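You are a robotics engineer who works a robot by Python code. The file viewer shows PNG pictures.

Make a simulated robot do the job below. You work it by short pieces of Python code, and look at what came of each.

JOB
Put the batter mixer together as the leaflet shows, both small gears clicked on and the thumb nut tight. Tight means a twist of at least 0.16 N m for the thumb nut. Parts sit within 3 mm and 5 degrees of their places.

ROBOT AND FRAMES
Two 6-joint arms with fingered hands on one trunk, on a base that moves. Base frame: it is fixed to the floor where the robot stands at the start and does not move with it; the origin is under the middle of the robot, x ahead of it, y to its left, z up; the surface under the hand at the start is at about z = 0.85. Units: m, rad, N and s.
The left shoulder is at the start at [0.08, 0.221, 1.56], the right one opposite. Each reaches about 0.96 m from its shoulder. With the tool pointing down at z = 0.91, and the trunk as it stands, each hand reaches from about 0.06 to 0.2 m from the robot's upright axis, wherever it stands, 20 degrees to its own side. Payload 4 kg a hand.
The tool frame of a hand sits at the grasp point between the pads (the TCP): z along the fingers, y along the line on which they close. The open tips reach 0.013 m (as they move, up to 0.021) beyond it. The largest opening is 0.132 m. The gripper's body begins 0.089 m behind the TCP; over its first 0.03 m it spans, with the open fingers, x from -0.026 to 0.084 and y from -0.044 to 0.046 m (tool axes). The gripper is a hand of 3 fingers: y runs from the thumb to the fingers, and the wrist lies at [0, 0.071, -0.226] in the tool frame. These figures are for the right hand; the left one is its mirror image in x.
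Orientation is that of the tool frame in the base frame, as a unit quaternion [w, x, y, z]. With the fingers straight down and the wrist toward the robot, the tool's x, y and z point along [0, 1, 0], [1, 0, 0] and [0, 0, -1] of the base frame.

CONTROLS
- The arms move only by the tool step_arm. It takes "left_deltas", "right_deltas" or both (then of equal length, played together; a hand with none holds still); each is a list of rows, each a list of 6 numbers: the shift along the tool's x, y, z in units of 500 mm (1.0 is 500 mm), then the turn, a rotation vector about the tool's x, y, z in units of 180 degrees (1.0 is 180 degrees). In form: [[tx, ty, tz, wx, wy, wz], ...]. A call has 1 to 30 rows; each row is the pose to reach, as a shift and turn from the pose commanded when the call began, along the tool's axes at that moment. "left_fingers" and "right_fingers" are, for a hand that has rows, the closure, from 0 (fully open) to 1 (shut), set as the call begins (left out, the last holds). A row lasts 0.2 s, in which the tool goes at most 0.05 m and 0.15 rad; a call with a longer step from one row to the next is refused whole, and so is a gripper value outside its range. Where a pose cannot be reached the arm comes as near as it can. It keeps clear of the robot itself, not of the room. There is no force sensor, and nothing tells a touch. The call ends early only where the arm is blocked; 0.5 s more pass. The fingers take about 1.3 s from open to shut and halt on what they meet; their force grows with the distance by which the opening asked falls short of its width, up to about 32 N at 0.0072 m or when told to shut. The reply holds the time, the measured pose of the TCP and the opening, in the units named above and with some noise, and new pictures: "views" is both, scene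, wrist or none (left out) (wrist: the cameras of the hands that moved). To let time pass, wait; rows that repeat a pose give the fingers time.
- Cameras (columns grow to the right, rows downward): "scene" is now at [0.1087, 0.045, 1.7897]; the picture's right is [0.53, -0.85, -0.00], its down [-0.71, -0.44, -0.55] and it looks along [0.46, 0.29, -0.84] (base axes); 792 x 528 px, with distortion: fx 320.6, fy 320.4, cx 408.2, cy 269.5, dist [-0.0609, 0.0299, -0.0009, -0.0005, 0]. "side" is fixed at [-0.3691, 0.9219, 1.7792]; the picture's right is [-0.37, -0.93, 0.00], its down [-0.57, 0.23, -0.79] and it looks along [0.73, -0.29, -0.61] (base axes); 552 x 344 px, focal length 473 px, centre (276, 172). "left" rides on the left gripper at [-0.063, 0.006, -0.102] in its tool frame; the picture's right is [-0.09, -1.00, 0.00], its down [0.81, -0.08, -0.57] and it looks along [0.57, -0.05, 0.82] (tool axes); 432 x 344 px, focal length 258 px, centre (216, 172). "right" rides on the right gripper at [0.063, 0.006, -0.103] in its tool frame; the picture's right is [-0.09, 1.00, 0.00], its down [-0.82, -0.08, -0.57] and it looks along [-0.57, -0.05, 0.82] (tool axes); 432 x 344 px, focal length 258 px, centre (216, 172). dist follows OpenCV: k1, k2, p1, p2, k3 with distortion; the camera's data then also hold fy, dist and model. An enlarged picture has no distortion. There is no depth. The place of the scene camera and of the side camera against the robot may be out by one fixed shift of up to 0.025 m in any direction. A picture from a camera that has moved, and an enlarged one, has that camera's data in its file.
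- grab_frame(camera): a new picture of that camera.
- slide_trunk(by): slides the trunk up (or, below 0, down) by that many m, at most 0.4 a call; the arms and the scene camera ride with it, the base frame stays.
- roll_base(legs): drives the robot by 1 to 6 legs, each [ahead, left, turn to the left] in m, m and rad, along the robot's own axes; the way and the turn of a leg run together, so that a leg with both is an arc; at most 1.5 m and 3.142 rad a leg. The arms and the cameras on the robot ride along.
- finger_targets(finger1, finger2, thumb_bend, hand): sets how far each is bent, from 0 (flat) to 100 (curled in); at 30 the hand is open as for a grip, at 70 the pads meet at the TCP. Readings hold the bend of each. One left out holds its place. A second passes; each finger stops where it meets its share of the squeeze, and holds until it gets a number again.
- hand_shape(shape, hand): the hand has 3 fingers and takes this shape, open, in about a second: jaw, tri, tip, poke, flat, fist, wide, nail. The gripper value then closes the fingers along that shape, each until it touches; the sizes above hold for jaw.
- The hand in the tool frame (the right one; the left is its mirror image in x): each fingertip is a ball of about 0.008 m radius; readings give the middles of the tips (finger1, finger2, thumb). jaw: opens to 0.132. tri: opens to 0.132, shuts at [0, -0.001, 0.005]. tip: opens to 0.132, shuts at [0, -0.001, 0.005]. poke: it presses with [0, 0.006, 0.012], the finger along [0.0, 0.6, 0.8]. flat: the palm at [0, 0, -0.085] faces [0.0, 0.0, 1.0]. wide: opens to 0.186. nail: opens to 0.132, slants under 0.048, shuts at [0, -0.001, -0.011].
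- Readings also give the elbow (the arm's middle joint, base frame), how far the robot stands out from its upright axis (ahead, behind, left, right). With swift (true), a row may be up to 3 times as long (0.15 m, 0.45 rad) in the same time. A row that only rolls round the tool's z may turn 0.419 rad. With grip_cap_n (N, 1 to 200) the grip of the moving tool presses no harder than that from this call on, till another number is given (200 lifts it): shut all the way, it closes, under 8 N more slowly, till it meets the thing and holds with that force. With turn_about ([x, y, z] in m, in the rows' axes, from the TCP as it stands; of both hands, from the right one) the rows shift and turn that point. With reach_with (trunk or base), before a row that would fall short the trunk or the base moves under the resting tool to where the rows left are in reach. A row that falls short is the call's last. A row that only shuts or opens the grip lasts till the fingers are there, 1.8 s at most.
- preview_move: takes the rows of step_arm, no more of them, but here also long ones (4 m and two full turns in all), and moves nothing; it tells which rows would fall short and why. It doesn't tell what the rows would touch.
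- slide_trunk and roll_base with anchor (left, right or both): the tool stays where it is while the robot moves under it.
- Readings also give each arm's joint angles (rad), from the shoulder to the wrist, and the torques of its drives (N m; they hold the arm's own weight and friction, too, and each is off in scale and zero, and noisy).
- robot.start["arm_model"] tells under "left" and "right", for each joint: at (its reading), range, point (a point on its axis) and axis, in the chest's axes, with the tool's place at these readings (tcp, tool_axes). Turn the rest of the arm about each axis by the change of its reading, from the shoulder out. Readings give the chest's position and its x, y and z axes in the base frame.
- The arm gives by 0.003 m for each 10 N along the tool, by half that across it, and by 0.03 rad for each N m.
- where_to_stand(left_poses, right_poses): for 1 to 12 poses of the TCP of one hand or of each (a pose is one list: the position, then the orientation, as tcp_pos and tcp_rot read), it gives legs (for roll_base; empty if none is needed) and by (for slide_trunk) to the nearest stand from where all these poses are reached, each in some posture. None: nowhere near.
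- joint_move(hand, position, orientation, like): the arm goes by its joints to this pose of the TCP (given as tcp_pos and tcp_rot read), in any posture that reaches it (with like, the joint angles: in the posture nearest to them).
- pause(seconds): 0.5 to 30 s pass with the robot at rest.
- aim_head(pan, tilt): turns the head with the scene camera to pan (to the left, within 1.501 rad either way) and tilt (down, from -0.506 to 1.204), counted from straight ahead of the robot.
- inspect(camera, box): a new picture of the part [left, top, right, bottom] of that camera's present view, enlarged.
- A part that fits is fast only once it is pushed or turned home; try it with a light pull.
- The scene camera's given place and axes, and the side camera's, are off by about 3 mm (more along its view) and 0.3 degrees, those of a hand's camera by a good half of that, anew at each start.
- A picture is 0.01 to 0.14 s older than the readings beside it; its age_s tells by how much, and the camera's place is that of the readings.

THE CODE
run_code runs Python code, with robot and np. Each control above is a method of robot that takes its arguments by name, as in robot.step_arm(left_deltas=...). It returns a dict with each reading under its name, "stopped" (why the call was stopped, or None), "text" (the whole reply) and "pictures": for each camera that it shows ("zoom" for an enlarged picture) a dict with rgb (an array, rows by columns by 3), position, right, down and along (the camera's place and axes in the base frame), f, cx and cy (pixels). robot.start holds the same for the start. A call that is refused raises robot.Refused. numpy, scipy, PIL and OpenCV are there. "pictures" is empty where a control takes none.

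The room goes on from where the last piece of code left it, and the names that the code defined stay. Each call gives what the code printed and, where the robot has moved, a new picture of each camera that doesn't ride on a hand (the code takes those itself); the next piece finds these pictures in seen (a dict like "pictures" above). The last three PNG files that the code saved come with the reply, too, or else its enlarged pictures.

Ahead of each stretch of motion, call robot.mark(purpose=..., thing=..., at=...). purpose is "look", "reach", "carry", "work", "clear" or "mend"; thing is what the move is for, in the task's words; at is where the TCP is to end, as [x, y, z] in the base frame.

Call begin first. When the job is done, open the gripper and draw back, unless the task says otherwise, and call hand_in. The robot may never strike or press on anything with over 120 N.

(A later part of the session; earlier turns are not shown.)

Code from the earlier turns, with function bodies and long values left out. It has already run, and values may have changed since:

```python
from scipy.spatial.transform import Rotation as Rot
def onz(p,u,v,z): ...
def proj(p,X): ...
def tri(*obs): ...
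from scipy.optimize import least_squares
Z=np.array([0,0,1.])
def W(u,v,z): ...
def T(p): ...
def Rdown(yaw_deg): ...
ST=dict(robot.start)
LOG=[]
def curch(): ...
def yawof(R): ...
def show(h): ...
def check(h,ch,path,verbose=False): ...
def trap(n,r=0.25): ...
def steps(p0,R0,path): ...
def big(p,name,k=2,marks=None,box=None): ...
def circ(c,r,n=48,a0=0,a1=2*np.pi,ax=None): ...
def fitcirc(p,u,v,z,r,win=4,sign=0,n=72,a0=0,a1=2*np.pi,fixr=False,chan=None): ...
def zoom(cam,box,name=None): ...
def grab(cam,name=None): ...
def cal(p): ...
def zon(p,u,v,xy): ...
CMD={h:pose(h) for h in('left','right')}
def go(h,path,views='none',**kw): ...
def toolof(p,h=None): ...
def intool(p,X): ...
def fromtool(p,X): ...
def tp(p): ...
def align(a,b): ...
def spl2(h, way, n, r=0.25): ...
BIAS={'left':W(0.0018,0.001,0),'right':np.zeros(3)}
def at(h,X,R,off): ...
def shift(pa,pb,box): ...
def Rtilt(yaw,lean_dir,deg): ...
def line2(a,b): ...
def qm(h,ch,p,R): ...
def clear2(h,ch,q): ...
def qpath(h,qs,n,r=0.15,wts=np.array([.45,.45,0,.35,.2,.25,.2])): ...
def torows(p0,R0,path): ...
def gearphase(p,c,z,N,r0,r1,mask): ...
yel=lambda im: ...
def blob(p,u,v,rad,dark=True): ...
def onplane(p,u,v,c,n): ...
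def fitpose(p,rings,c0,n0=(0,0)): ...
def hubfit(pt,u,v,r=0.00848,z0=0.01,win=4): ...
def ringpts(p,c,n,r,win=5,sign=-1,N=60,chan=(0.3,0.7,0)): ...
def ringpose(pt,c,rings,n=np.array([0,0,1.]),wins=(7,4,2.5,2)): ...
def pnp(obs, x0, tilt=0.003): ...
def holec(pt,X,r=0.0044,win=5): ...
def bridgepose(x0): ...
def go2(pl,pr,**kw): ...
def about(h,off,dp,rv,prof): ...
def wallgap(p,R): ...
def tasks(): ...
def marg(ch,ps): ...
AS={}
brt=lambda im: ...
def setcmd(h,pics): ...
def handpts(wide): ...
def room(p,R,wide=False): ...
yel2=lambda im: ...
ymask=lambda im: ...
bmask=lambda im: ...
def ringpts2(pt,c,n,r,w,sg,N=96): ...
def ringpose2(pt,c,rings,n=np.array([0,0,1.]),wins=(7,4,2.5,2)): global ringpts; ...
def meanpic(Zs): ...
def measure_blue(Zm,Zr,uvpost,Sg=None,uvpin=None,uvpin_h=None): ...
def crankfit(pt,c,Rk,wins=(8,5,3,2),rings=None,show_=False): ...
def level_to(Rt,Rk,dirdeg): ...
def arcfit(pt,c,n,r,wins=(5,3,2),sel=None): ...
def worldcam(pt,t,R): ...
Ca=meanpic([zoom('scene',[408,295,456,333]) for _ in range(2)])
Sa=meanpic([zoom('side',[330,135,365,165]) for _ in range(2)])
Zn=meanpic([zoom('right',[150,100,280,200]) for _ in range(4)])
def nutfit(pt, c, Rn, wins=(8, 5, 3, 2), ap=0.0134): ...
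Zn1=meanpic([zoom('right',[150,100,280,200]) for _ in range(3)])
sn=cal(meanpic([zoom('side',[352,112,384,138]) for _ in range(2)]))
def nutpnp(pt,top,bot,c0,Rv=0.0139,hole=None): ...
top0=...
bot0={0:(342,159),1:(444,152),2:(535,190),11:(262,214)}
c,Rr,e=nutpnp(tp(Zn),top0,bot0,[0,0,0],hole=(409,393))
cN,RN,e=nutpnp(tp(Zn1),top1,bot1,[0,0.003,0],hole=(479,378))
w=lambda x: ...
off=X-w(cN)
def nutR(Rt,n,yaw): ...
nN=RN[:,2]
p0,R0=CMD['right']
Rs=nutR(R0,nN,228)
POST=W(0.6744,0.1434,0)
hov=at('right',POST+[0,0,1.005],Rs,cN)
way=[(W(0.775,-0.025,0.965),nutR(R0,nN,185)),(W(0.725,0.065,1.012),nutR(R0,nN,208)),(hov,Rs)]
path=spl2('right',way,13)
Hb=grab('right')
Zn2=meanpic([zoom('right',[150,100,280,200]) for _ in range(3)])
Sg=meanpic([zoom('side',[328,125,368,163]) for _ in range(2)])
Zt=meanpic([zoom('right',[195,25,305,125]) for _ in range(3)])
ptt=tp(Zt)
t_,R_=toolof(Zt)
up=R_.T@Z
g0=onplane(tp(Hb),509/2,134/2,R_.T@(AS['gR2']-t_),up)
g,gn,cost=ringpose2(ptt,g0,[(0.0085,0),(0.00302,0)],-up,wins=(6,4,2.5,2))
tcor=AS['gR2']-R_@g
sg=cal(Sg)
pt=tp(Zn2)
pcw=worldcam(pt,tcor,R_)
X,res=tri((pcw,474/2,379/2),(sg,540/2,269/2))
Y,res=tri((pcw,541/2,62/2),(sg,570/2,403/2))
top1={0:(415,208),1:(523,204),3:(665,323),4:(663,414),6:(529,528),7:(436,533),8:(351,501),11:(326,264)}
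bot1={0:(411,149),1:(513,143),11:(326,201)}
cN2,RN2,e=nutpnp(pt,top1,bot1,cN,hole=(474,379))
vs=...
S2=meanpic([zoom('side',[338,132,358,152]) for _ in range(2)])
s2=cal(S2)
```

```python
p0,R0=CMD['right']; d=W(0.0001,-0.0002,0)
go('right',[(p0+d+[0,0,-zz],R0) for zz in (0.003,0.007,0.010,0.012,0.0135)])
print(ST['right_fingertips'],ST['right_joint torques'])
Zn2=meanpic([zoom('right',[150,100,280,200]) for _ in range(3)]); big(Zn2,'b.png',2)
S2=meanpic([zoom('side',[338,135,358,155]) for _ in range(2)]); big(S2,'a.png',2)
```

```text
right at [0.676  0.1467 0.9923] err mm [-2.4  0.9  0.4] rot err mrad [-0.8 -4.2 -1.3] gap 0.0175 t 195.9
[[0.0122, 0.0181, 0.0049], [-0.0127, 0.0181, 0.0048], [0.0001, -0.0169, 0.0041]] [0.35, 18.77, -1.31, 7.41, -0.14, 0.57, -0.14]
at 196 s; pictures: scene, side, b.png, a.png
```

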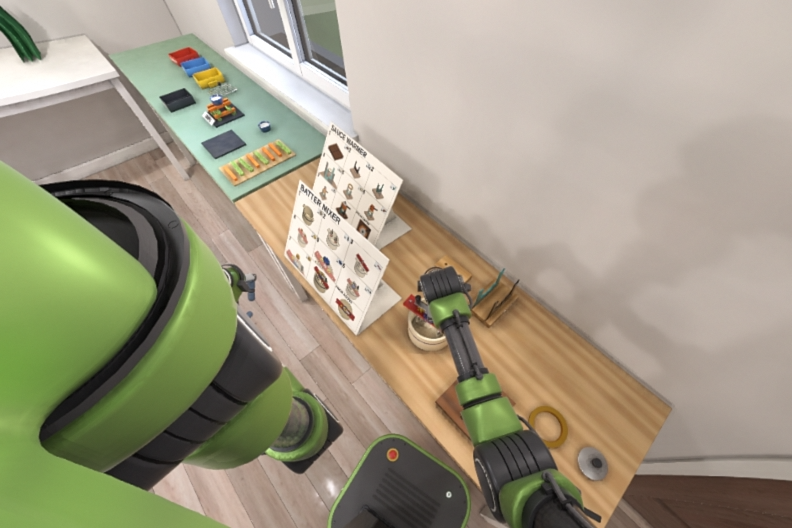

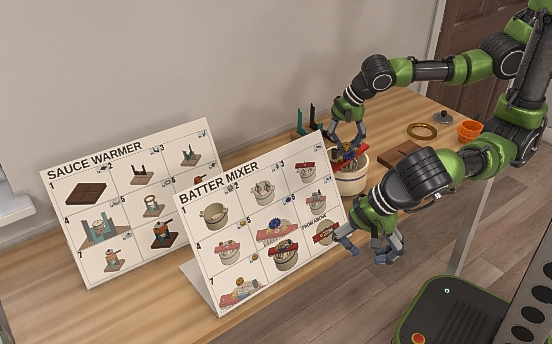

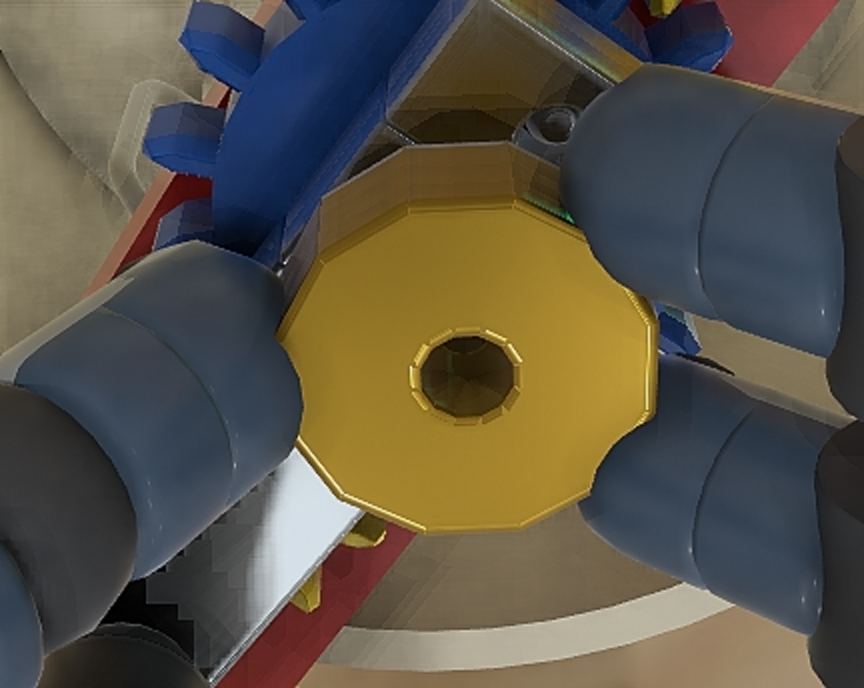

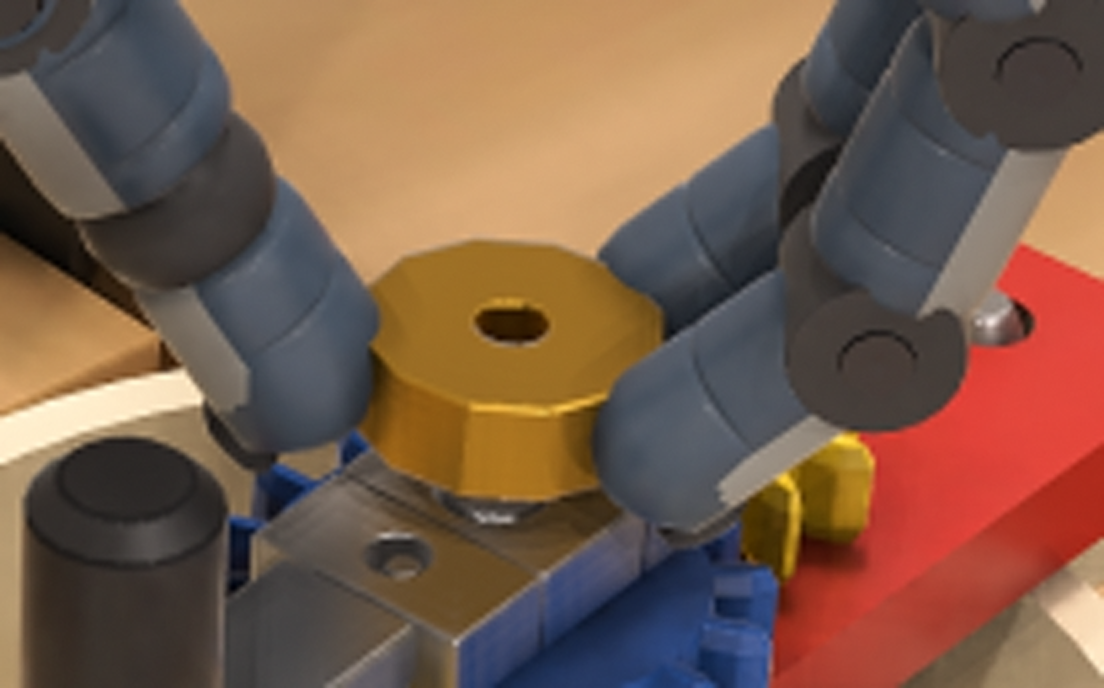

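```python
def nutz(S,uv): 
    s=cal(S); X=zon(s,uv[0]/2,uv[1]/2,AS['post2']); return T(X)
print(nutz(S2,(512,322)))
p0,R0=CMD['right']
go('right',[(p0+[0,0,-zz],R0) for zz in (0.0015,0.003,0.0045)])
print(ST['right_fingertips'],ST['right_joint torques'])
Zn3=meanpic([zoom('right',[150,100,280,200]) for _ in range(3)]); big(Zn3,'b.png',2)
S3=meanpic([zoom('side',[338,135,358,155]) for _ in range(2)]); big(S3,'a.png',2)
print(shift(S2,S3,[215,130,300,200]))
```

```text
[0.6744 0.1438 0.9903]
right at [0.6758 0.1477 0.9913] err mm [-2.7  2.   3.9] rot err mrad [ 3.7 -4.4  1.1] gap 0.0175 t 196.7
[[0.0122, 0.0181, 0.0049], [-0.0127, 0.0181, 0.0048], [0.0001, -0.0169, 0.0041]] [1.07, 15.75, -1.63, 5.29, -0.21, 0.35, -0.18]
[0.7  2.06 0.99]
at 197 s; pictures: scene, side, b.png, a.png
```

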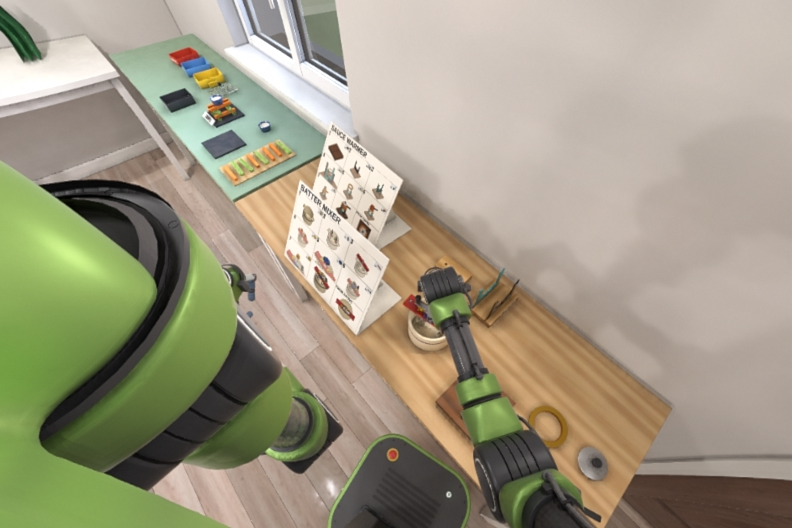

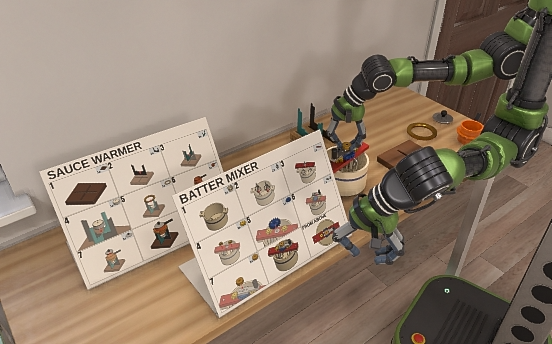

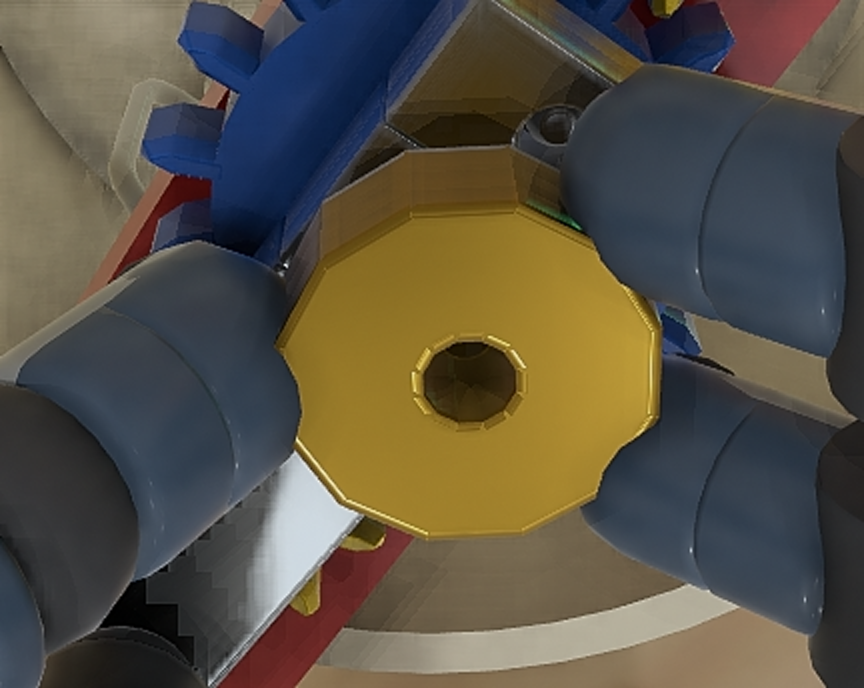

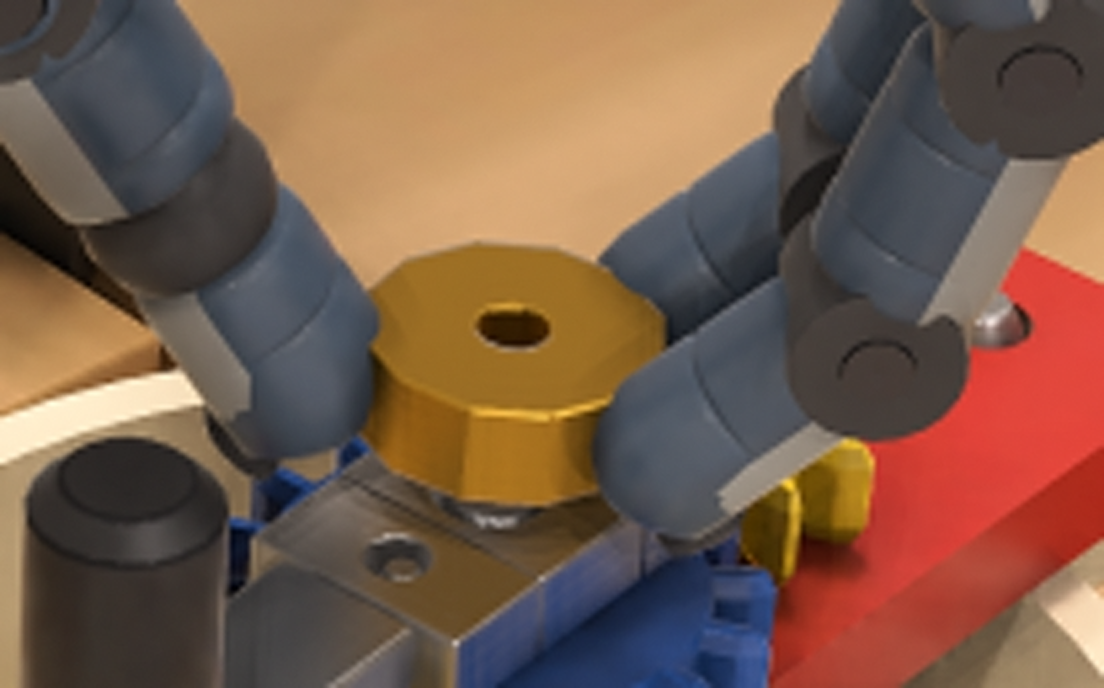

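```python
s3=cal(S3); t_,R_=toolof(Zn3); NT=zon(s3,513/2,327/2,AS['post2']); print('nut top',T(NT))
pt=tp(Zn3)
top1={0:(411,208),1:(518,206),3:(660,327),4:(658,418),6:(523,534),7:(430,539),8:(344,506),11:(322,266)}; bot1={0:(409,151),1:(512,146),11:(322,203)}
cN3,RN3,e=nutpnp(pt,top1,bot1,cN,hole=(469,382)); print(cN3*1000,Rot.from_matrix(RN3).as_rotvec(degrees=True),e,'axis',T(R_@RN3[:,2]))
tc=NT-R_@cN3; print('tool',T(tc),T(t_),T(CMD['right'][0]))
for xx in (-0.021,-0.023):
    a=R_.T@(onplane(s3,878/2,368/2,tc+R_@[xx,0,0],R_[:,0])-tc); b=R_.T@(onplane(s3,965/2,368/2,tc+R_@[xx,0,0],R_[:,0])-tc); print(a*1000,np.linalg.norm(a-b)*1000)
hb=tp(Hb); print(onplane(hb,597/2,237/2,np.array([0.022,0,0]),np.array([1.,0,0]))*1000,onplane(hb,738/2,319/2,np.array([0.023,0,0]),np.array([1.,0,0]))*1000)
KN,res=tri((cal(Sa),259/2,322/2),(cal(Ca),206,24)); print('knob top',T(KN),res,T(KN-AS['post2']))
print('knob dia',np.linalg.norm(onz(cal(Sa),186/2,350/2,KN[2]-0.003)-onz(cal(Sa),333/2,352/2,KN[2]-0.003)))
```

```text
nut top [0.6743 0.1437 0.9898]
[-0.6737  3.2123  1.0112] [ 1.7554 -0.8347  2.8272] 1.4 axis [ 0.0008 -0.0054 -1.    ]
tool [0.6769 0.1457 0.9907] [0.6768 0.1479 0.991 ] [0.6785 0.1457 0.9874]
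[-21.      34.0433  -9.7001] 7.614017401270574
[-23.      33.8423 -11.1301] 7.60023746405134
[ 22.      33.1082 -13.9494] [ 23.      43.3286 -44.7268]
knob top [0.6677 0.198  1.0004] [0.0, 0.0] [-0.0065  0.0544  0.0171]
knob dia 0.017995676229823735
at 197 s; pictures: none, as the robot has not moved
```

```python
robot.mark(purpose='work',thing='thumb nut (screw down clockwise)',at=list(map(float,CMD['right'][0])))
prof=[(s,-0.0012*min(1,3*s)) for s in trap(13,0.15)]
path=about('right',cN3,[0,0,0],[0,0,-np.radians(89.5)],prof); print(steps(*CMD['right'],path),check('right',curch(),path))
r=go('right',path)
print(ST['right_fingertips'],ST['right_joint torques']); show('right')
Zn4=meanpic([zoom('right',[150,100,280,200]) for _ in range(3)]); big(Zn4,'b.png',2)
S4=meanpic([zoom('side',[338,135,358,155]) for _ in range(2)]); big(S4,'a.png',2)
Hb=grab('right'); big(Hb,'c.png',2)
print([k for k in robot.grab_frame(camera='right')])
```

```text
(np.float64(0.0005543815328667197), 0.1373697067305453) (np.float64(0.213), {'leaf': 0.081, 'leaf2': 0.301, 'wall': 0.253})
right at [0.6765 0.1415 0.9902] err mm [-1.3  0.3  1.6] rot err mrad [-1.1 -6.2  4.1] gap 0.0173 t 199.6
[[0.0122, 0.0181, 0.0049], [-0.0127, 0.0181, 0.0048], [0.0, -0.0163, 0.004]] [0.5, 20.0, -1.67, 4.76, 0.15, -0.34, -0.16]
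right T [0.6765 0.1415 0.9902] yaw 138.74 z-axis [-0.0331  0.0129 -0.9994] gap 0.0173 q [-0.88  0.67  0.    0.76 -0.63 -1.65 -1.25]
['stopped', 'text', 'taken', 'pictures']
at 200 s; pictures: scene, side, b.png, a.png, c.png
```

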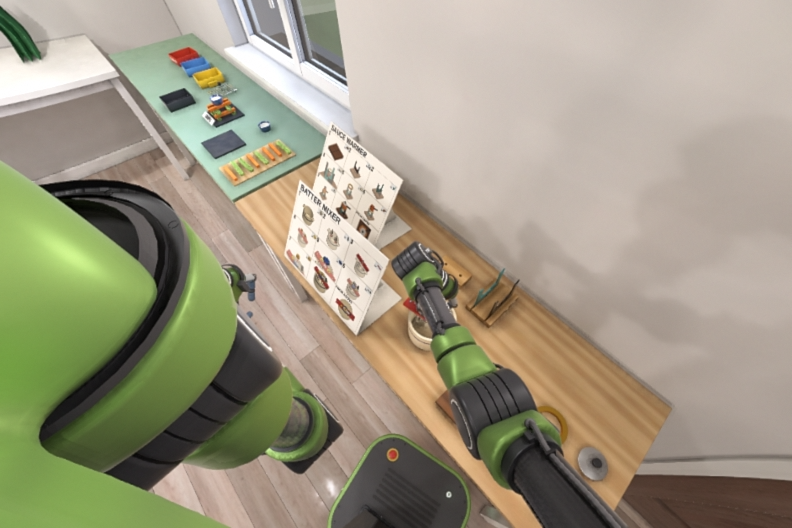

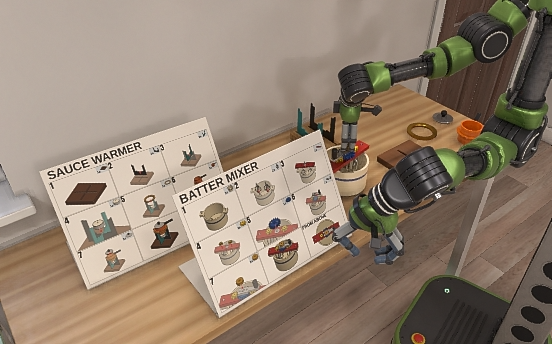

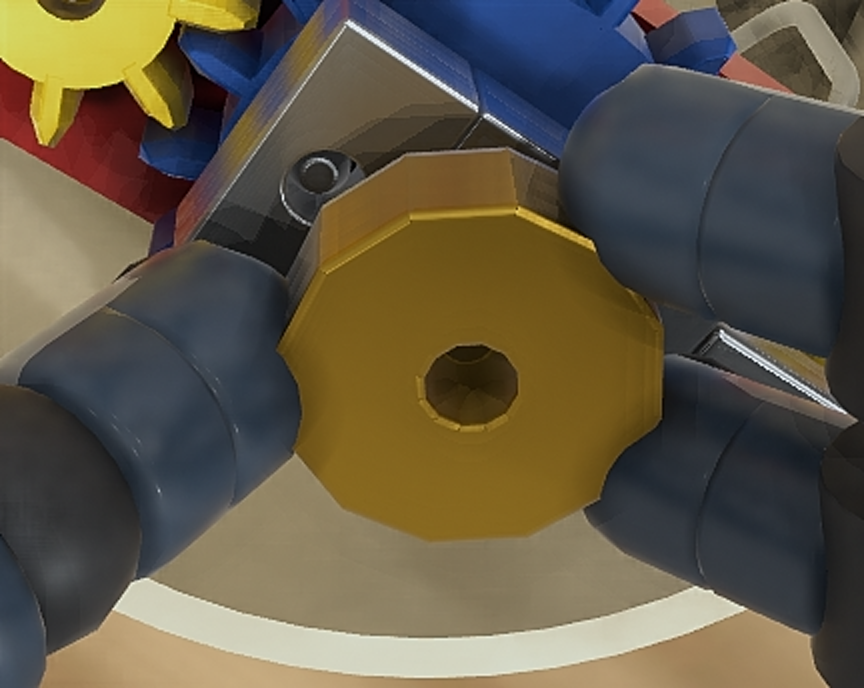

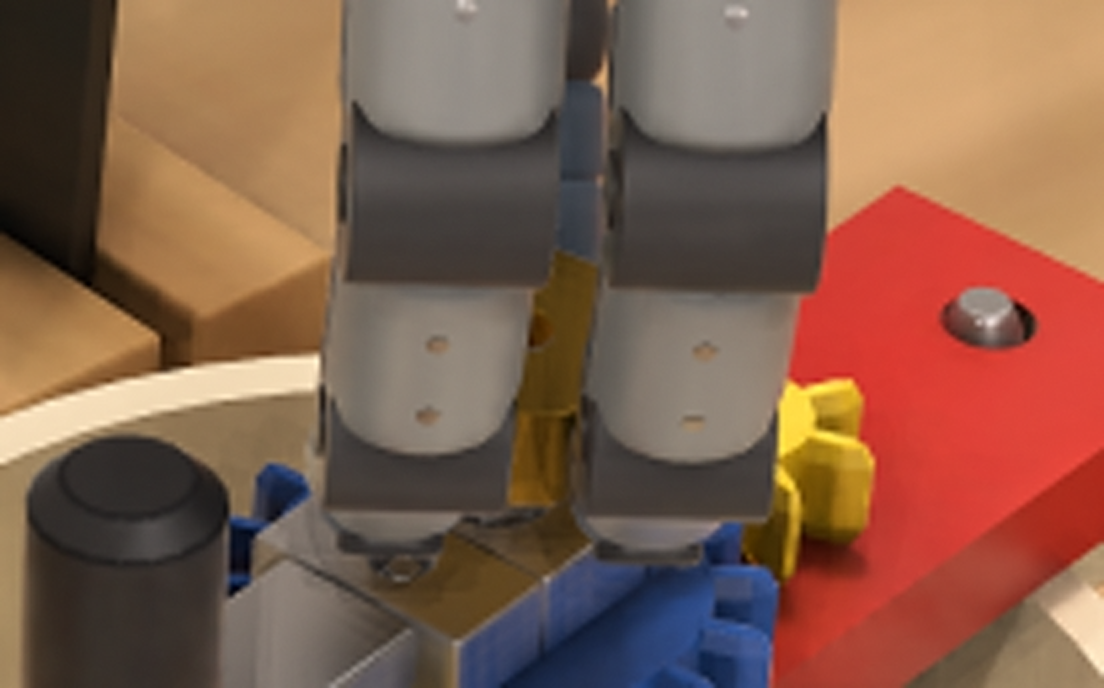

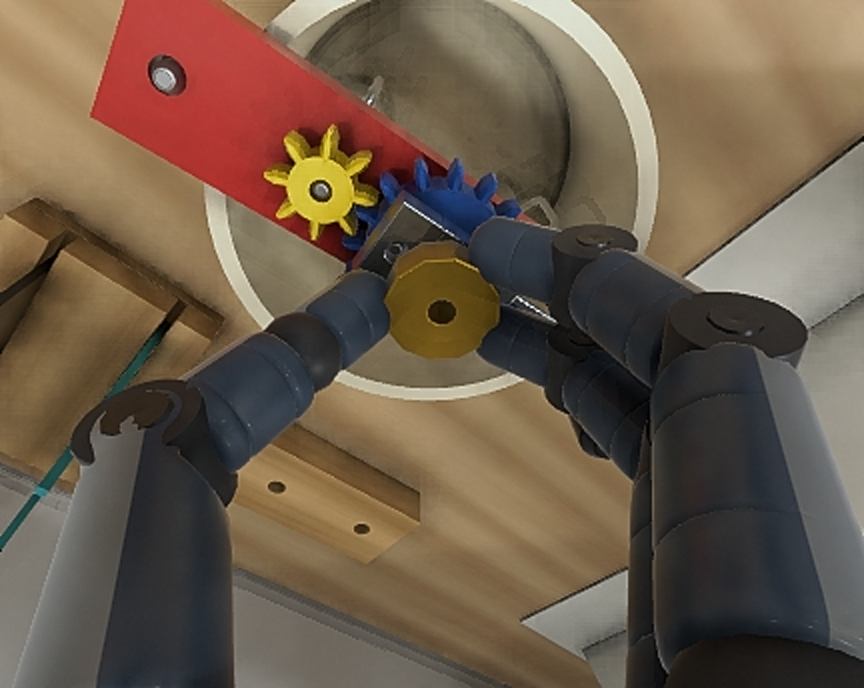

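```python
OFF=np.array([-0.0007,0.0032,0.001])
def nutframe():
    p0,R0=CMD['right']; return p0+R0@OFF
AX=nutframe().copy(); print('axis in command frame',T(AX))
PROF=np.cumsum([0.55]+[1]*10+[0.45])/11
def swing(y1,z1,fingers,hold,cap=None,prof=PROF,dy=0.0,axis=None):
    # turn about the nut's axis to yaw y1, the grip point ending at height z1; the tool is brought upright on the way
    p0,R0=CMD['right']; f0=p0+R0@OFF; y0=yawof(R0); tilt=Rot.from_matrix(Rdown(y0).T@R0).as_rotvec(); ax=AX if axis is None else axis
    path=[]
    for s in [0]*hold+list(prof):
        k=min(1,3*s) if s>0 else 0
        R=Rdown(y0+(y1-y0)*s)@Rot.from_rotvec(tilt*(1-s)).as_matrix()
        f=f0+(np.array([ax[0],ax[1],z1])-f0)*k+R[:,1]*dy*np.sin(np.pi*s)
        path.append((f-R@OFF,R))
    kw=dict(fingers=fingers)
    if cap: kw['grip_cap_n']=cap
    return go('right',path,**kw)
swing(228.3,AX[2]+0.0018,0.71,2,dy=0.0007)
print(ST['right_fingertips'],ST['right_joint torques']); show('right')
Zn5=meanpic([zoom('right',[150,100,280,200]) for _ in range(3)]); big(Zn5,'b.png',2)
S5=meanpic([zoom('side',[338,135,358,155]) for _ in range(3)]); big(S5,'a.png',2)
print('nut',shift(S2,S5,[225,135,290,200]),'crank',shift(S2,S5,[170,260,260,330]),'knob',shift(S2,S5,[16,215,120,300]))
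```

```text
axis in command frame [0.6758 0.1438 0.9877]
right at [0.6764 0.1471 0.9911] err mm [-2.1  1.4  0.6] rot err mrad [ 4.3 -4.6 -1.9] gap 0.0372 t 204.2
[[0.0119, 0.0273, 0.0052], [-0.0118, 0.0273, 0.0047], [0.0007, -0.0292, 0.0051]] [0.05, 17.14, -1.61, 7.48, -0.15, 0.25, -0.14]
right T [0.6764 0.1471 0.9911] yaw 228.19 z-axis [ 0.0046  0.0043 -1.    ] gap 0.0372 q [-0.82  0.36  0.    1.26 -0.2  -0.94 -2.84]
nut [2.28 2.61 0.99] crank [0.69 1.58 0.68] knob [-0.34 -0.71  0.79]
at 204 s; pictures: scene, side, b.png, a.png
```

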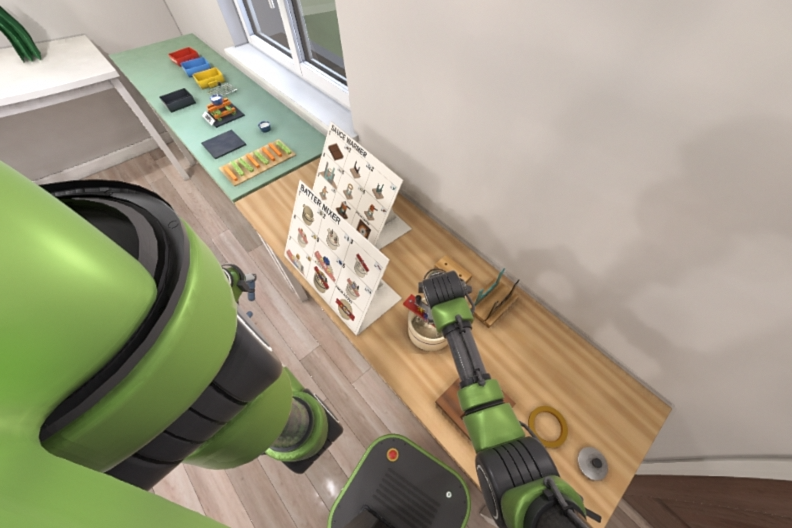

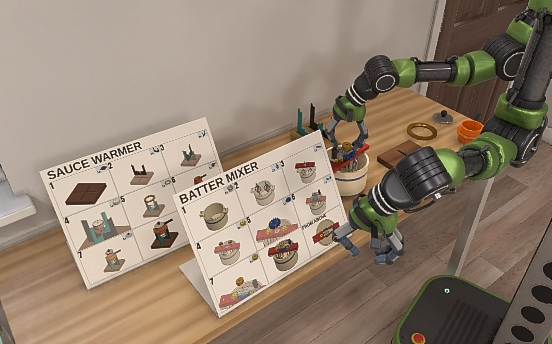

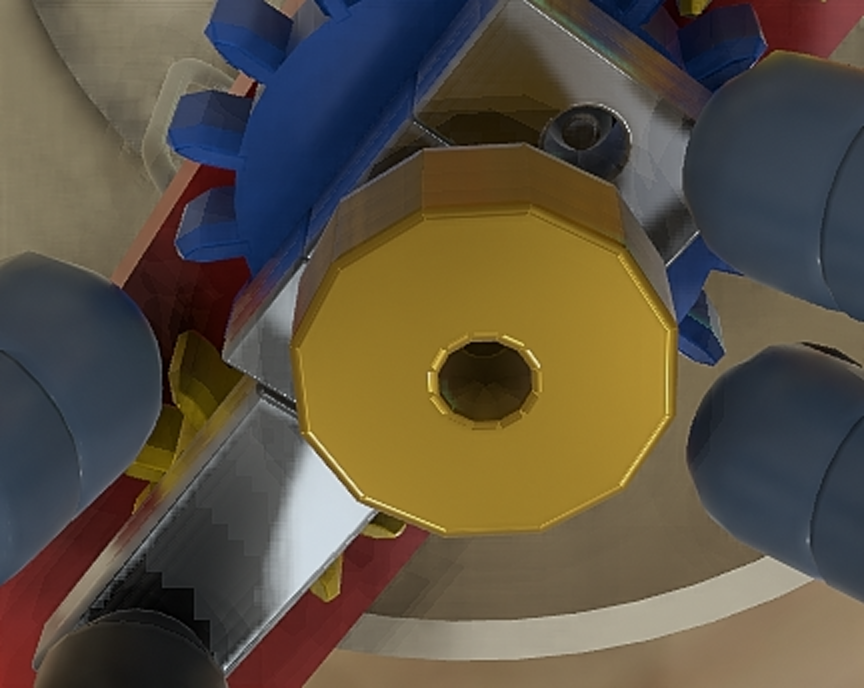

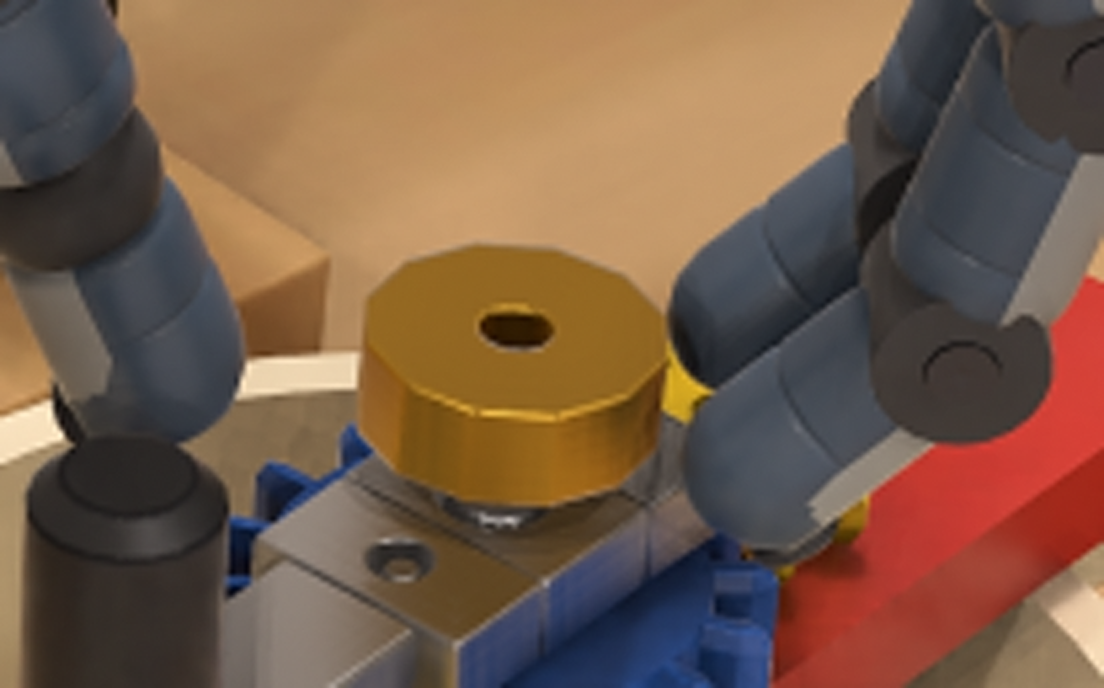

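```python
def nutmeas(name=None):
    S=meanpic([zoom('side',[338,135,358,155]) for _ in range(3)])
    s=cal(S); uv,c,r,E=fitcirc(s,*LASTUV,0.989,0.0036,win=6,sign=1,chan=[0.6,0.4,0]); LASTUV[:]=uv
    k=shift(S5,S,[178,266,222,296])
    if name: big(S,name,2,marks=[E])
    print('hole px',np.round(uv,2),'z',round(zon(s,*uv,AS['post2'])[2],5),'crank pin-hole shift',k)
    return S
LASTUV=[516/2,328/2]
_=nutmeas()
ZF=AX[2]+0.0018; AX=AX+W(-0.0003,-0.0005,0); NTURN=1
def cycle(pitch=0.001,cap=10,press=0.001,back=True):
    global ZF,NTURN
    swing(138.3,ZF-press-pitch/4,1.0,1,cap=cap); NTURN+=1; ZF-=pitch/4
    print('  stroke',NTURN,'q6 torque',ST['right_joint torques'][-1],'tips',ST['right_fingertips'])
    if back: swing(228.3,ZF,0.71,1,dy=0.0007)
for i in range(3):
    cycle(); S6=nutmeas('a.png')
Zn6=meanpic([zoom('right',[150,100,280,200]) for _ in range(2)]); big(Zn6,'b.png',2)
```

```text
hole px [258.25 164.34] z 0.98961 crank pin-hole shift [-0.01 -0.01  1.  ]
right at [0.6753 0.1427 0.9897] err mm [-2.2  2.1  0.4] rot err mrad [ 0.4 -8.2  0.7] gap 0.0186 t 207.9
  stroke 2 q6 torque -0.37 tips [[0.0127, 0.0169, 0.0045], [-0.0121, 0.018, 0.0049], [-0.0003, -0.0167, 0.0036]]
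right at [0.6768 0.1464 0.9917] err mm [-1.4  1.2  1.4] rot err mrad [-3.7 -2.6  2. ] gap 0.0375 t 211.9
hole px [260.39 164.93] z 0.98953 crank pin-hole shift [ 2.42 -1.17  0.94]
right at [0.6754 0.1422 0.9904] err mm [-2.1  1.5  1.4] rot err mrad [-1.3 -2.5 -1. ] gap 0.0206 t 215.9
  stroke 3 q6 torque -0.48 tips [[0.0114, 0.0169, 0.0055], [-0.0118, 0.0168, 0.0046], [0.0001, -0.0166, 0.0029]]
right at [0.6764 0.1464 0.9916] err mm [-1.8  1.2  1.6] rot err mrad [-1.9 -3.5 -1.9] gap 0.0381 t 219.8
hole px [260.28 165.95] z 0.9893 crank pin-hole shift [ 2.9  -1.95  0.94]
right at [0.675  0.1409 0.9902] err mm [-2.4  0.3  1.4] rot err mrad [ 4.4 -0.8  1.8] gap 0.0185 t 223.7
  stroke 4 q6 torque -0.31 tips [[0.0114, 0.0182, 0.0051], [-0.0122, 0.018, 0.0043], [-0.0002, -0.0175, 0.0043]]
right at [0.6748 0.1447 0.9916] err mm [-3.4 -0.5  1.8] rot err mrad [-2.7 -0.8  2. ] gap 0.0382 t 227.7
hole px [260.42 167.09] z 0.98906 crank pin-hole shift [ 3.17 -1.79  0.91]
at 228 s; pictures: scene, side, a.png, b.png
```

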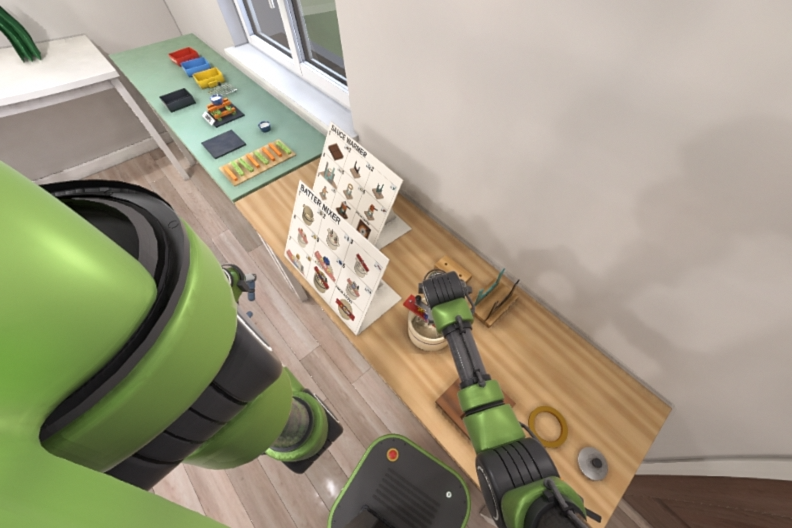

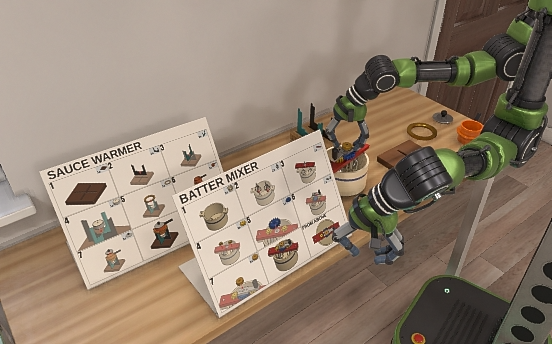

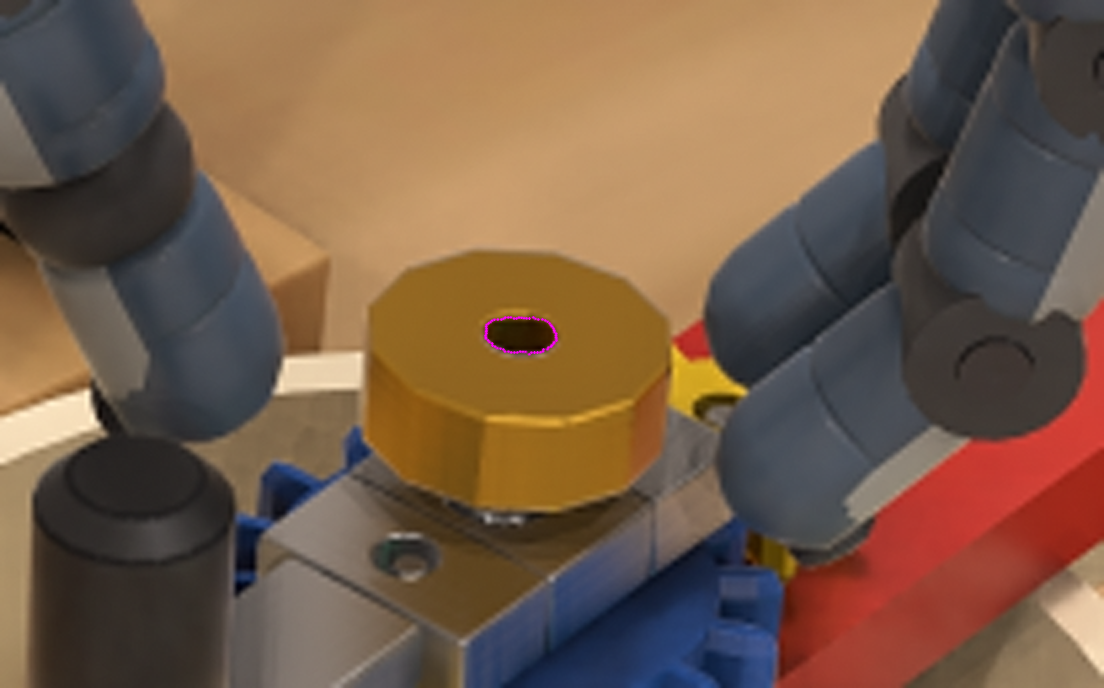

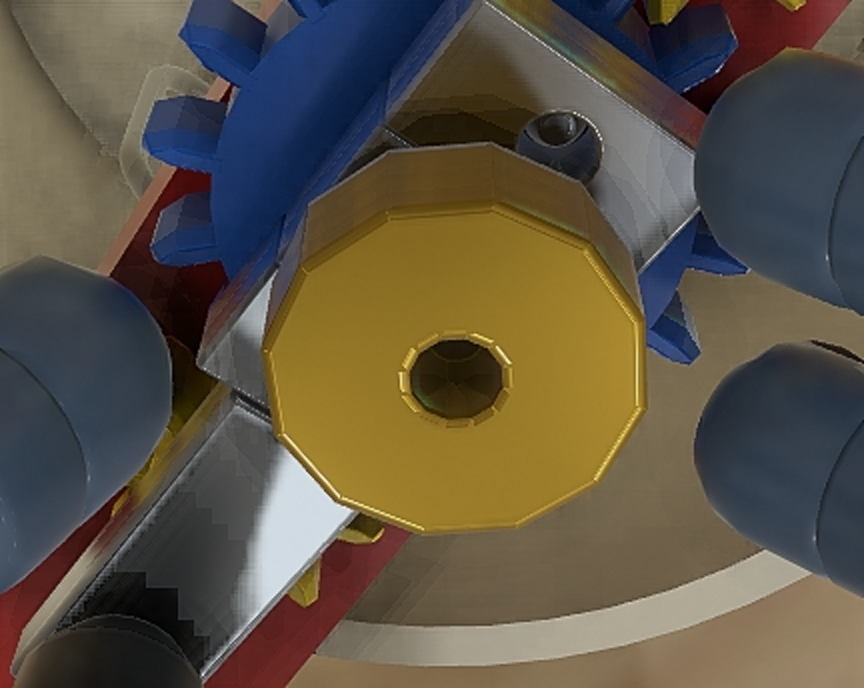

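```python
import io,contextlib
B0=meanpic([zoom('side',[322,150,375,200]) for _ in range(2)]); big(B0,'c.png',2)
def quiet(f,*a,**k):
    with contextlib.redirect_stdout(io.StringIO()) as o: r=f(*a,**k)
    s=o.getvalue()
    if 'STOPPED' in s: print(s); raise RuntimeError('stopped')
    return r
def nutpx():
    S=meanpic([zoom('side',[338,135,358,155]) for _ in range(2)])
    s=cal(S); uv,c,r,E=fitcirc(s,*LASTUV,0.988,0.0036,win=6,sign=1,chan=[0.6,0.4,0]); LASTUV[:]=uv
    return S,uv,zon(s,*uv,AS['post2'])[2]
def run(n,zstop):
    S,uv0,z=nutpx()
    for i in range(n):
        if z<zstop: break
        quiet(cycle,pitch=0.00095)
        S,uv,z=nutpx(); B=zoom('side',[322,150,375,200]); b=shift(B0,B,[215,150,330,215])
        print(NTURN,'sink px %.2f'%(uv[1]-uv0[1]),'x %.1f'%uv[0],'z %.5f'%z,'bowl',b,'q6',LOG[-2]['right_joint torques'][-1],'t',ST['time_s'])
        if uv[1]-uv0[1]<0.35 or np.abs(b[:2]).max()>3: break
        uv0=uv
    return S
S6=run(6,0.9862); big(S6,'a.png',2)
Zn6=meanpic([zoom('right',[150,100,280,200]) for _ in range(2)]); big(Zn6,'b.png',2)
```

```text
5 sink px 0.16 x 258.7 z 0.98897 bowl [ 0.   -0.02  1.  ] q6 -0.36 t 235.3
at 235 s; pictures: scene, side, c.png, a.png, b.png
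```

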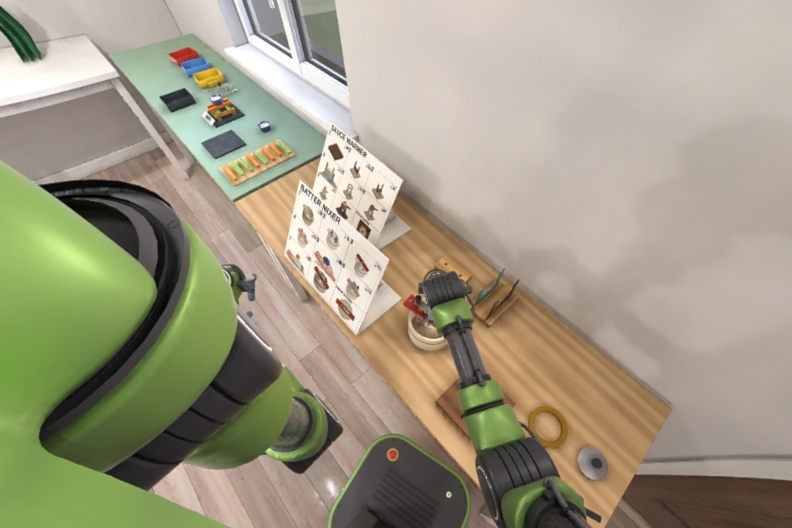

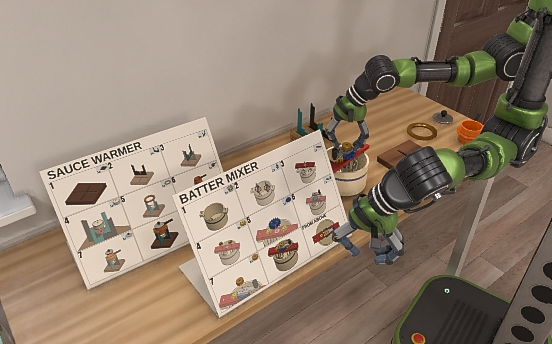

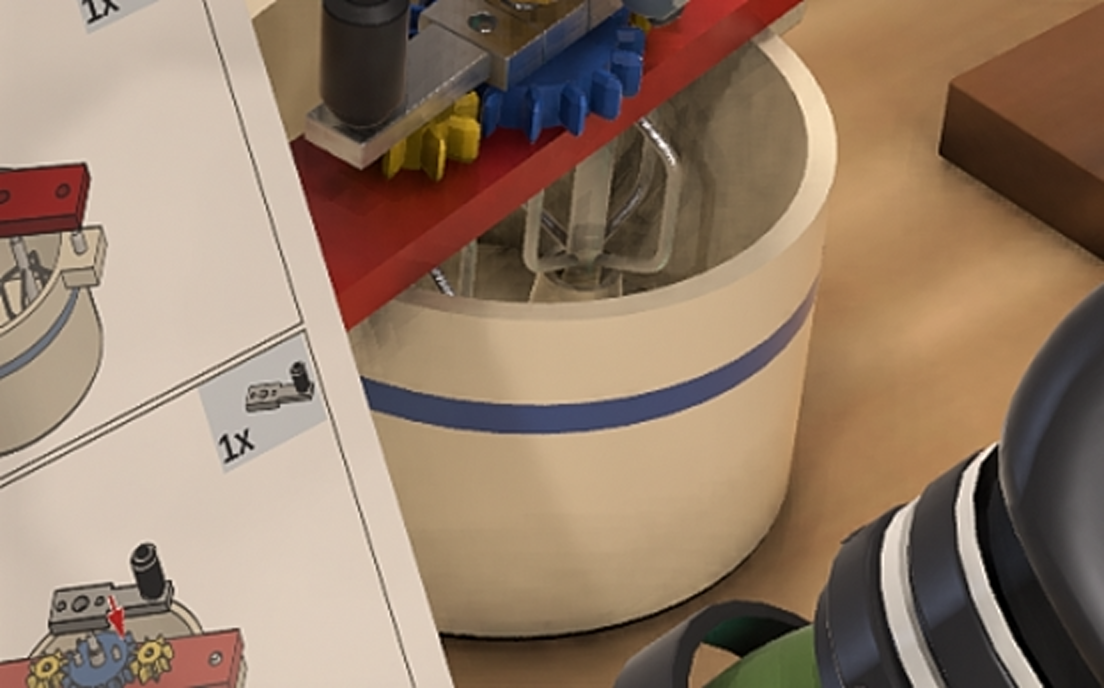

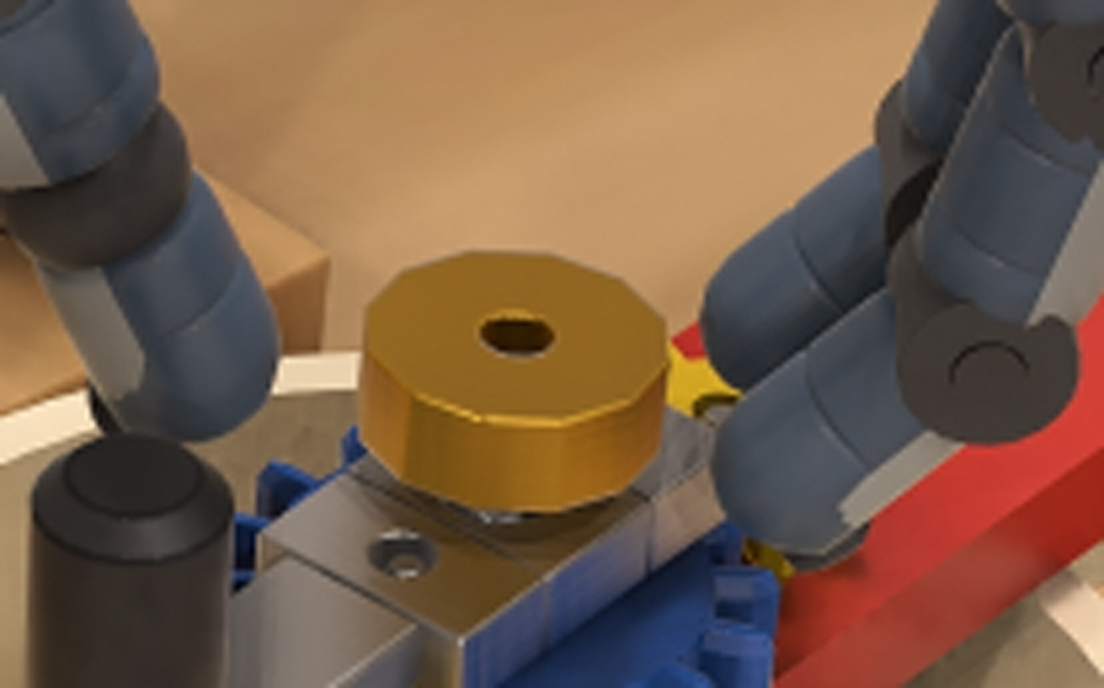

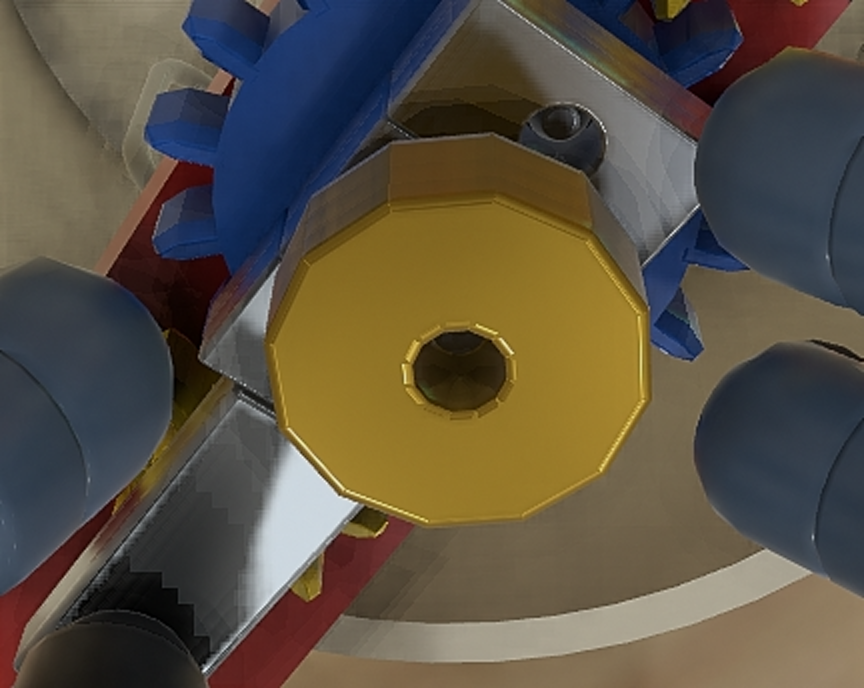

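```python
def nutheight(name=None):
    S=meanpic([zoom('side',[338,135,358,155]) for _ in range(2)]); s=cal(S)
    uv,c,r,E=fitcirc(s,*LASTUV,0.988,0.0036,win=6,sign=1,chan=[0.6,0.4,0]); LASTUV[:]=uv
    Zn=meanpic([zoom('right',[170,110,270,195]) for _ in range(2)]); Zt=meanpic([zoom('right',[215,40,315,130]) for _ in range(2)])
    R_=Rot.from_matrix([toolof(Zn)[1],toolof(Zt)[1]]).mean().as_matrix(); t_=toolof(Zt)[0]; up=R_.T@Z; ptt=tp(Zt); pt=tp(Zn)
    im=np.asarray(Zt['rgb']); m=ymask(im)&(im[...,0]>150); 
    lab,nl=ndi.label(ndi.binary_opening(ndi.binary_fill_holes(m),iterations=14)); k=1+np.argmax([(lab==j+1).sum() for j in range(nl)]); vv,uu=np.nonzero(lab==k)
    g0=onplane(ptt,uu.mean(),vv.mean(),R_.T@(AS['gR2']-t_),up)
    g,gn,cost=ringpose2(ptt,g0,[(0.0085,0),(0.00302,0)],-up,wins=(9,6,4,2.5,2))
    tc=AS['gR2']-R_@g
    im=np.asarray(Zn['rgb']); gold=(im[...,0]>110)&(im[...,1]>0.62*im[...,0])&(im[...,2]<0.42*im[...,1]); fl=ndi.binary_fill_holes(ndi.binary_closing(gold,iterations=2)); hole=ndi.binary_opening(fl&~gold,iterations=5)
    lab,nl=ndi.label(hole); k=1+np.argmax([(lab==j+1).sum() for j in range(nl)]); vv,uu=np.nonzero(lab==k); uh=(uu.mean()+.5,vv.mean()+.5)
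    X,res=tri((worldcam(pt,tc,R_),*uh),(s,*uv))
    if name: big(Zn,name,2,marks=[uh]); big(Zt,'c.png',2,marks=[proj(ptt,circ(g,0.0085,ax=gn))])
    return S,Zn,X,R_.T@(X-tc),res,cost
import scipy.ndimage as ndi
S,Zq,X,ct,res,cost=nutheight('b.png'); print(T(X),ct*1000,res,cost)
```

```text
[0.6739 0.1434 0.989 ] [-0.6968  2.511   2.8256] [0.0, 0.0] 9.0
at 235 s; pictures: b.png, c.png
```

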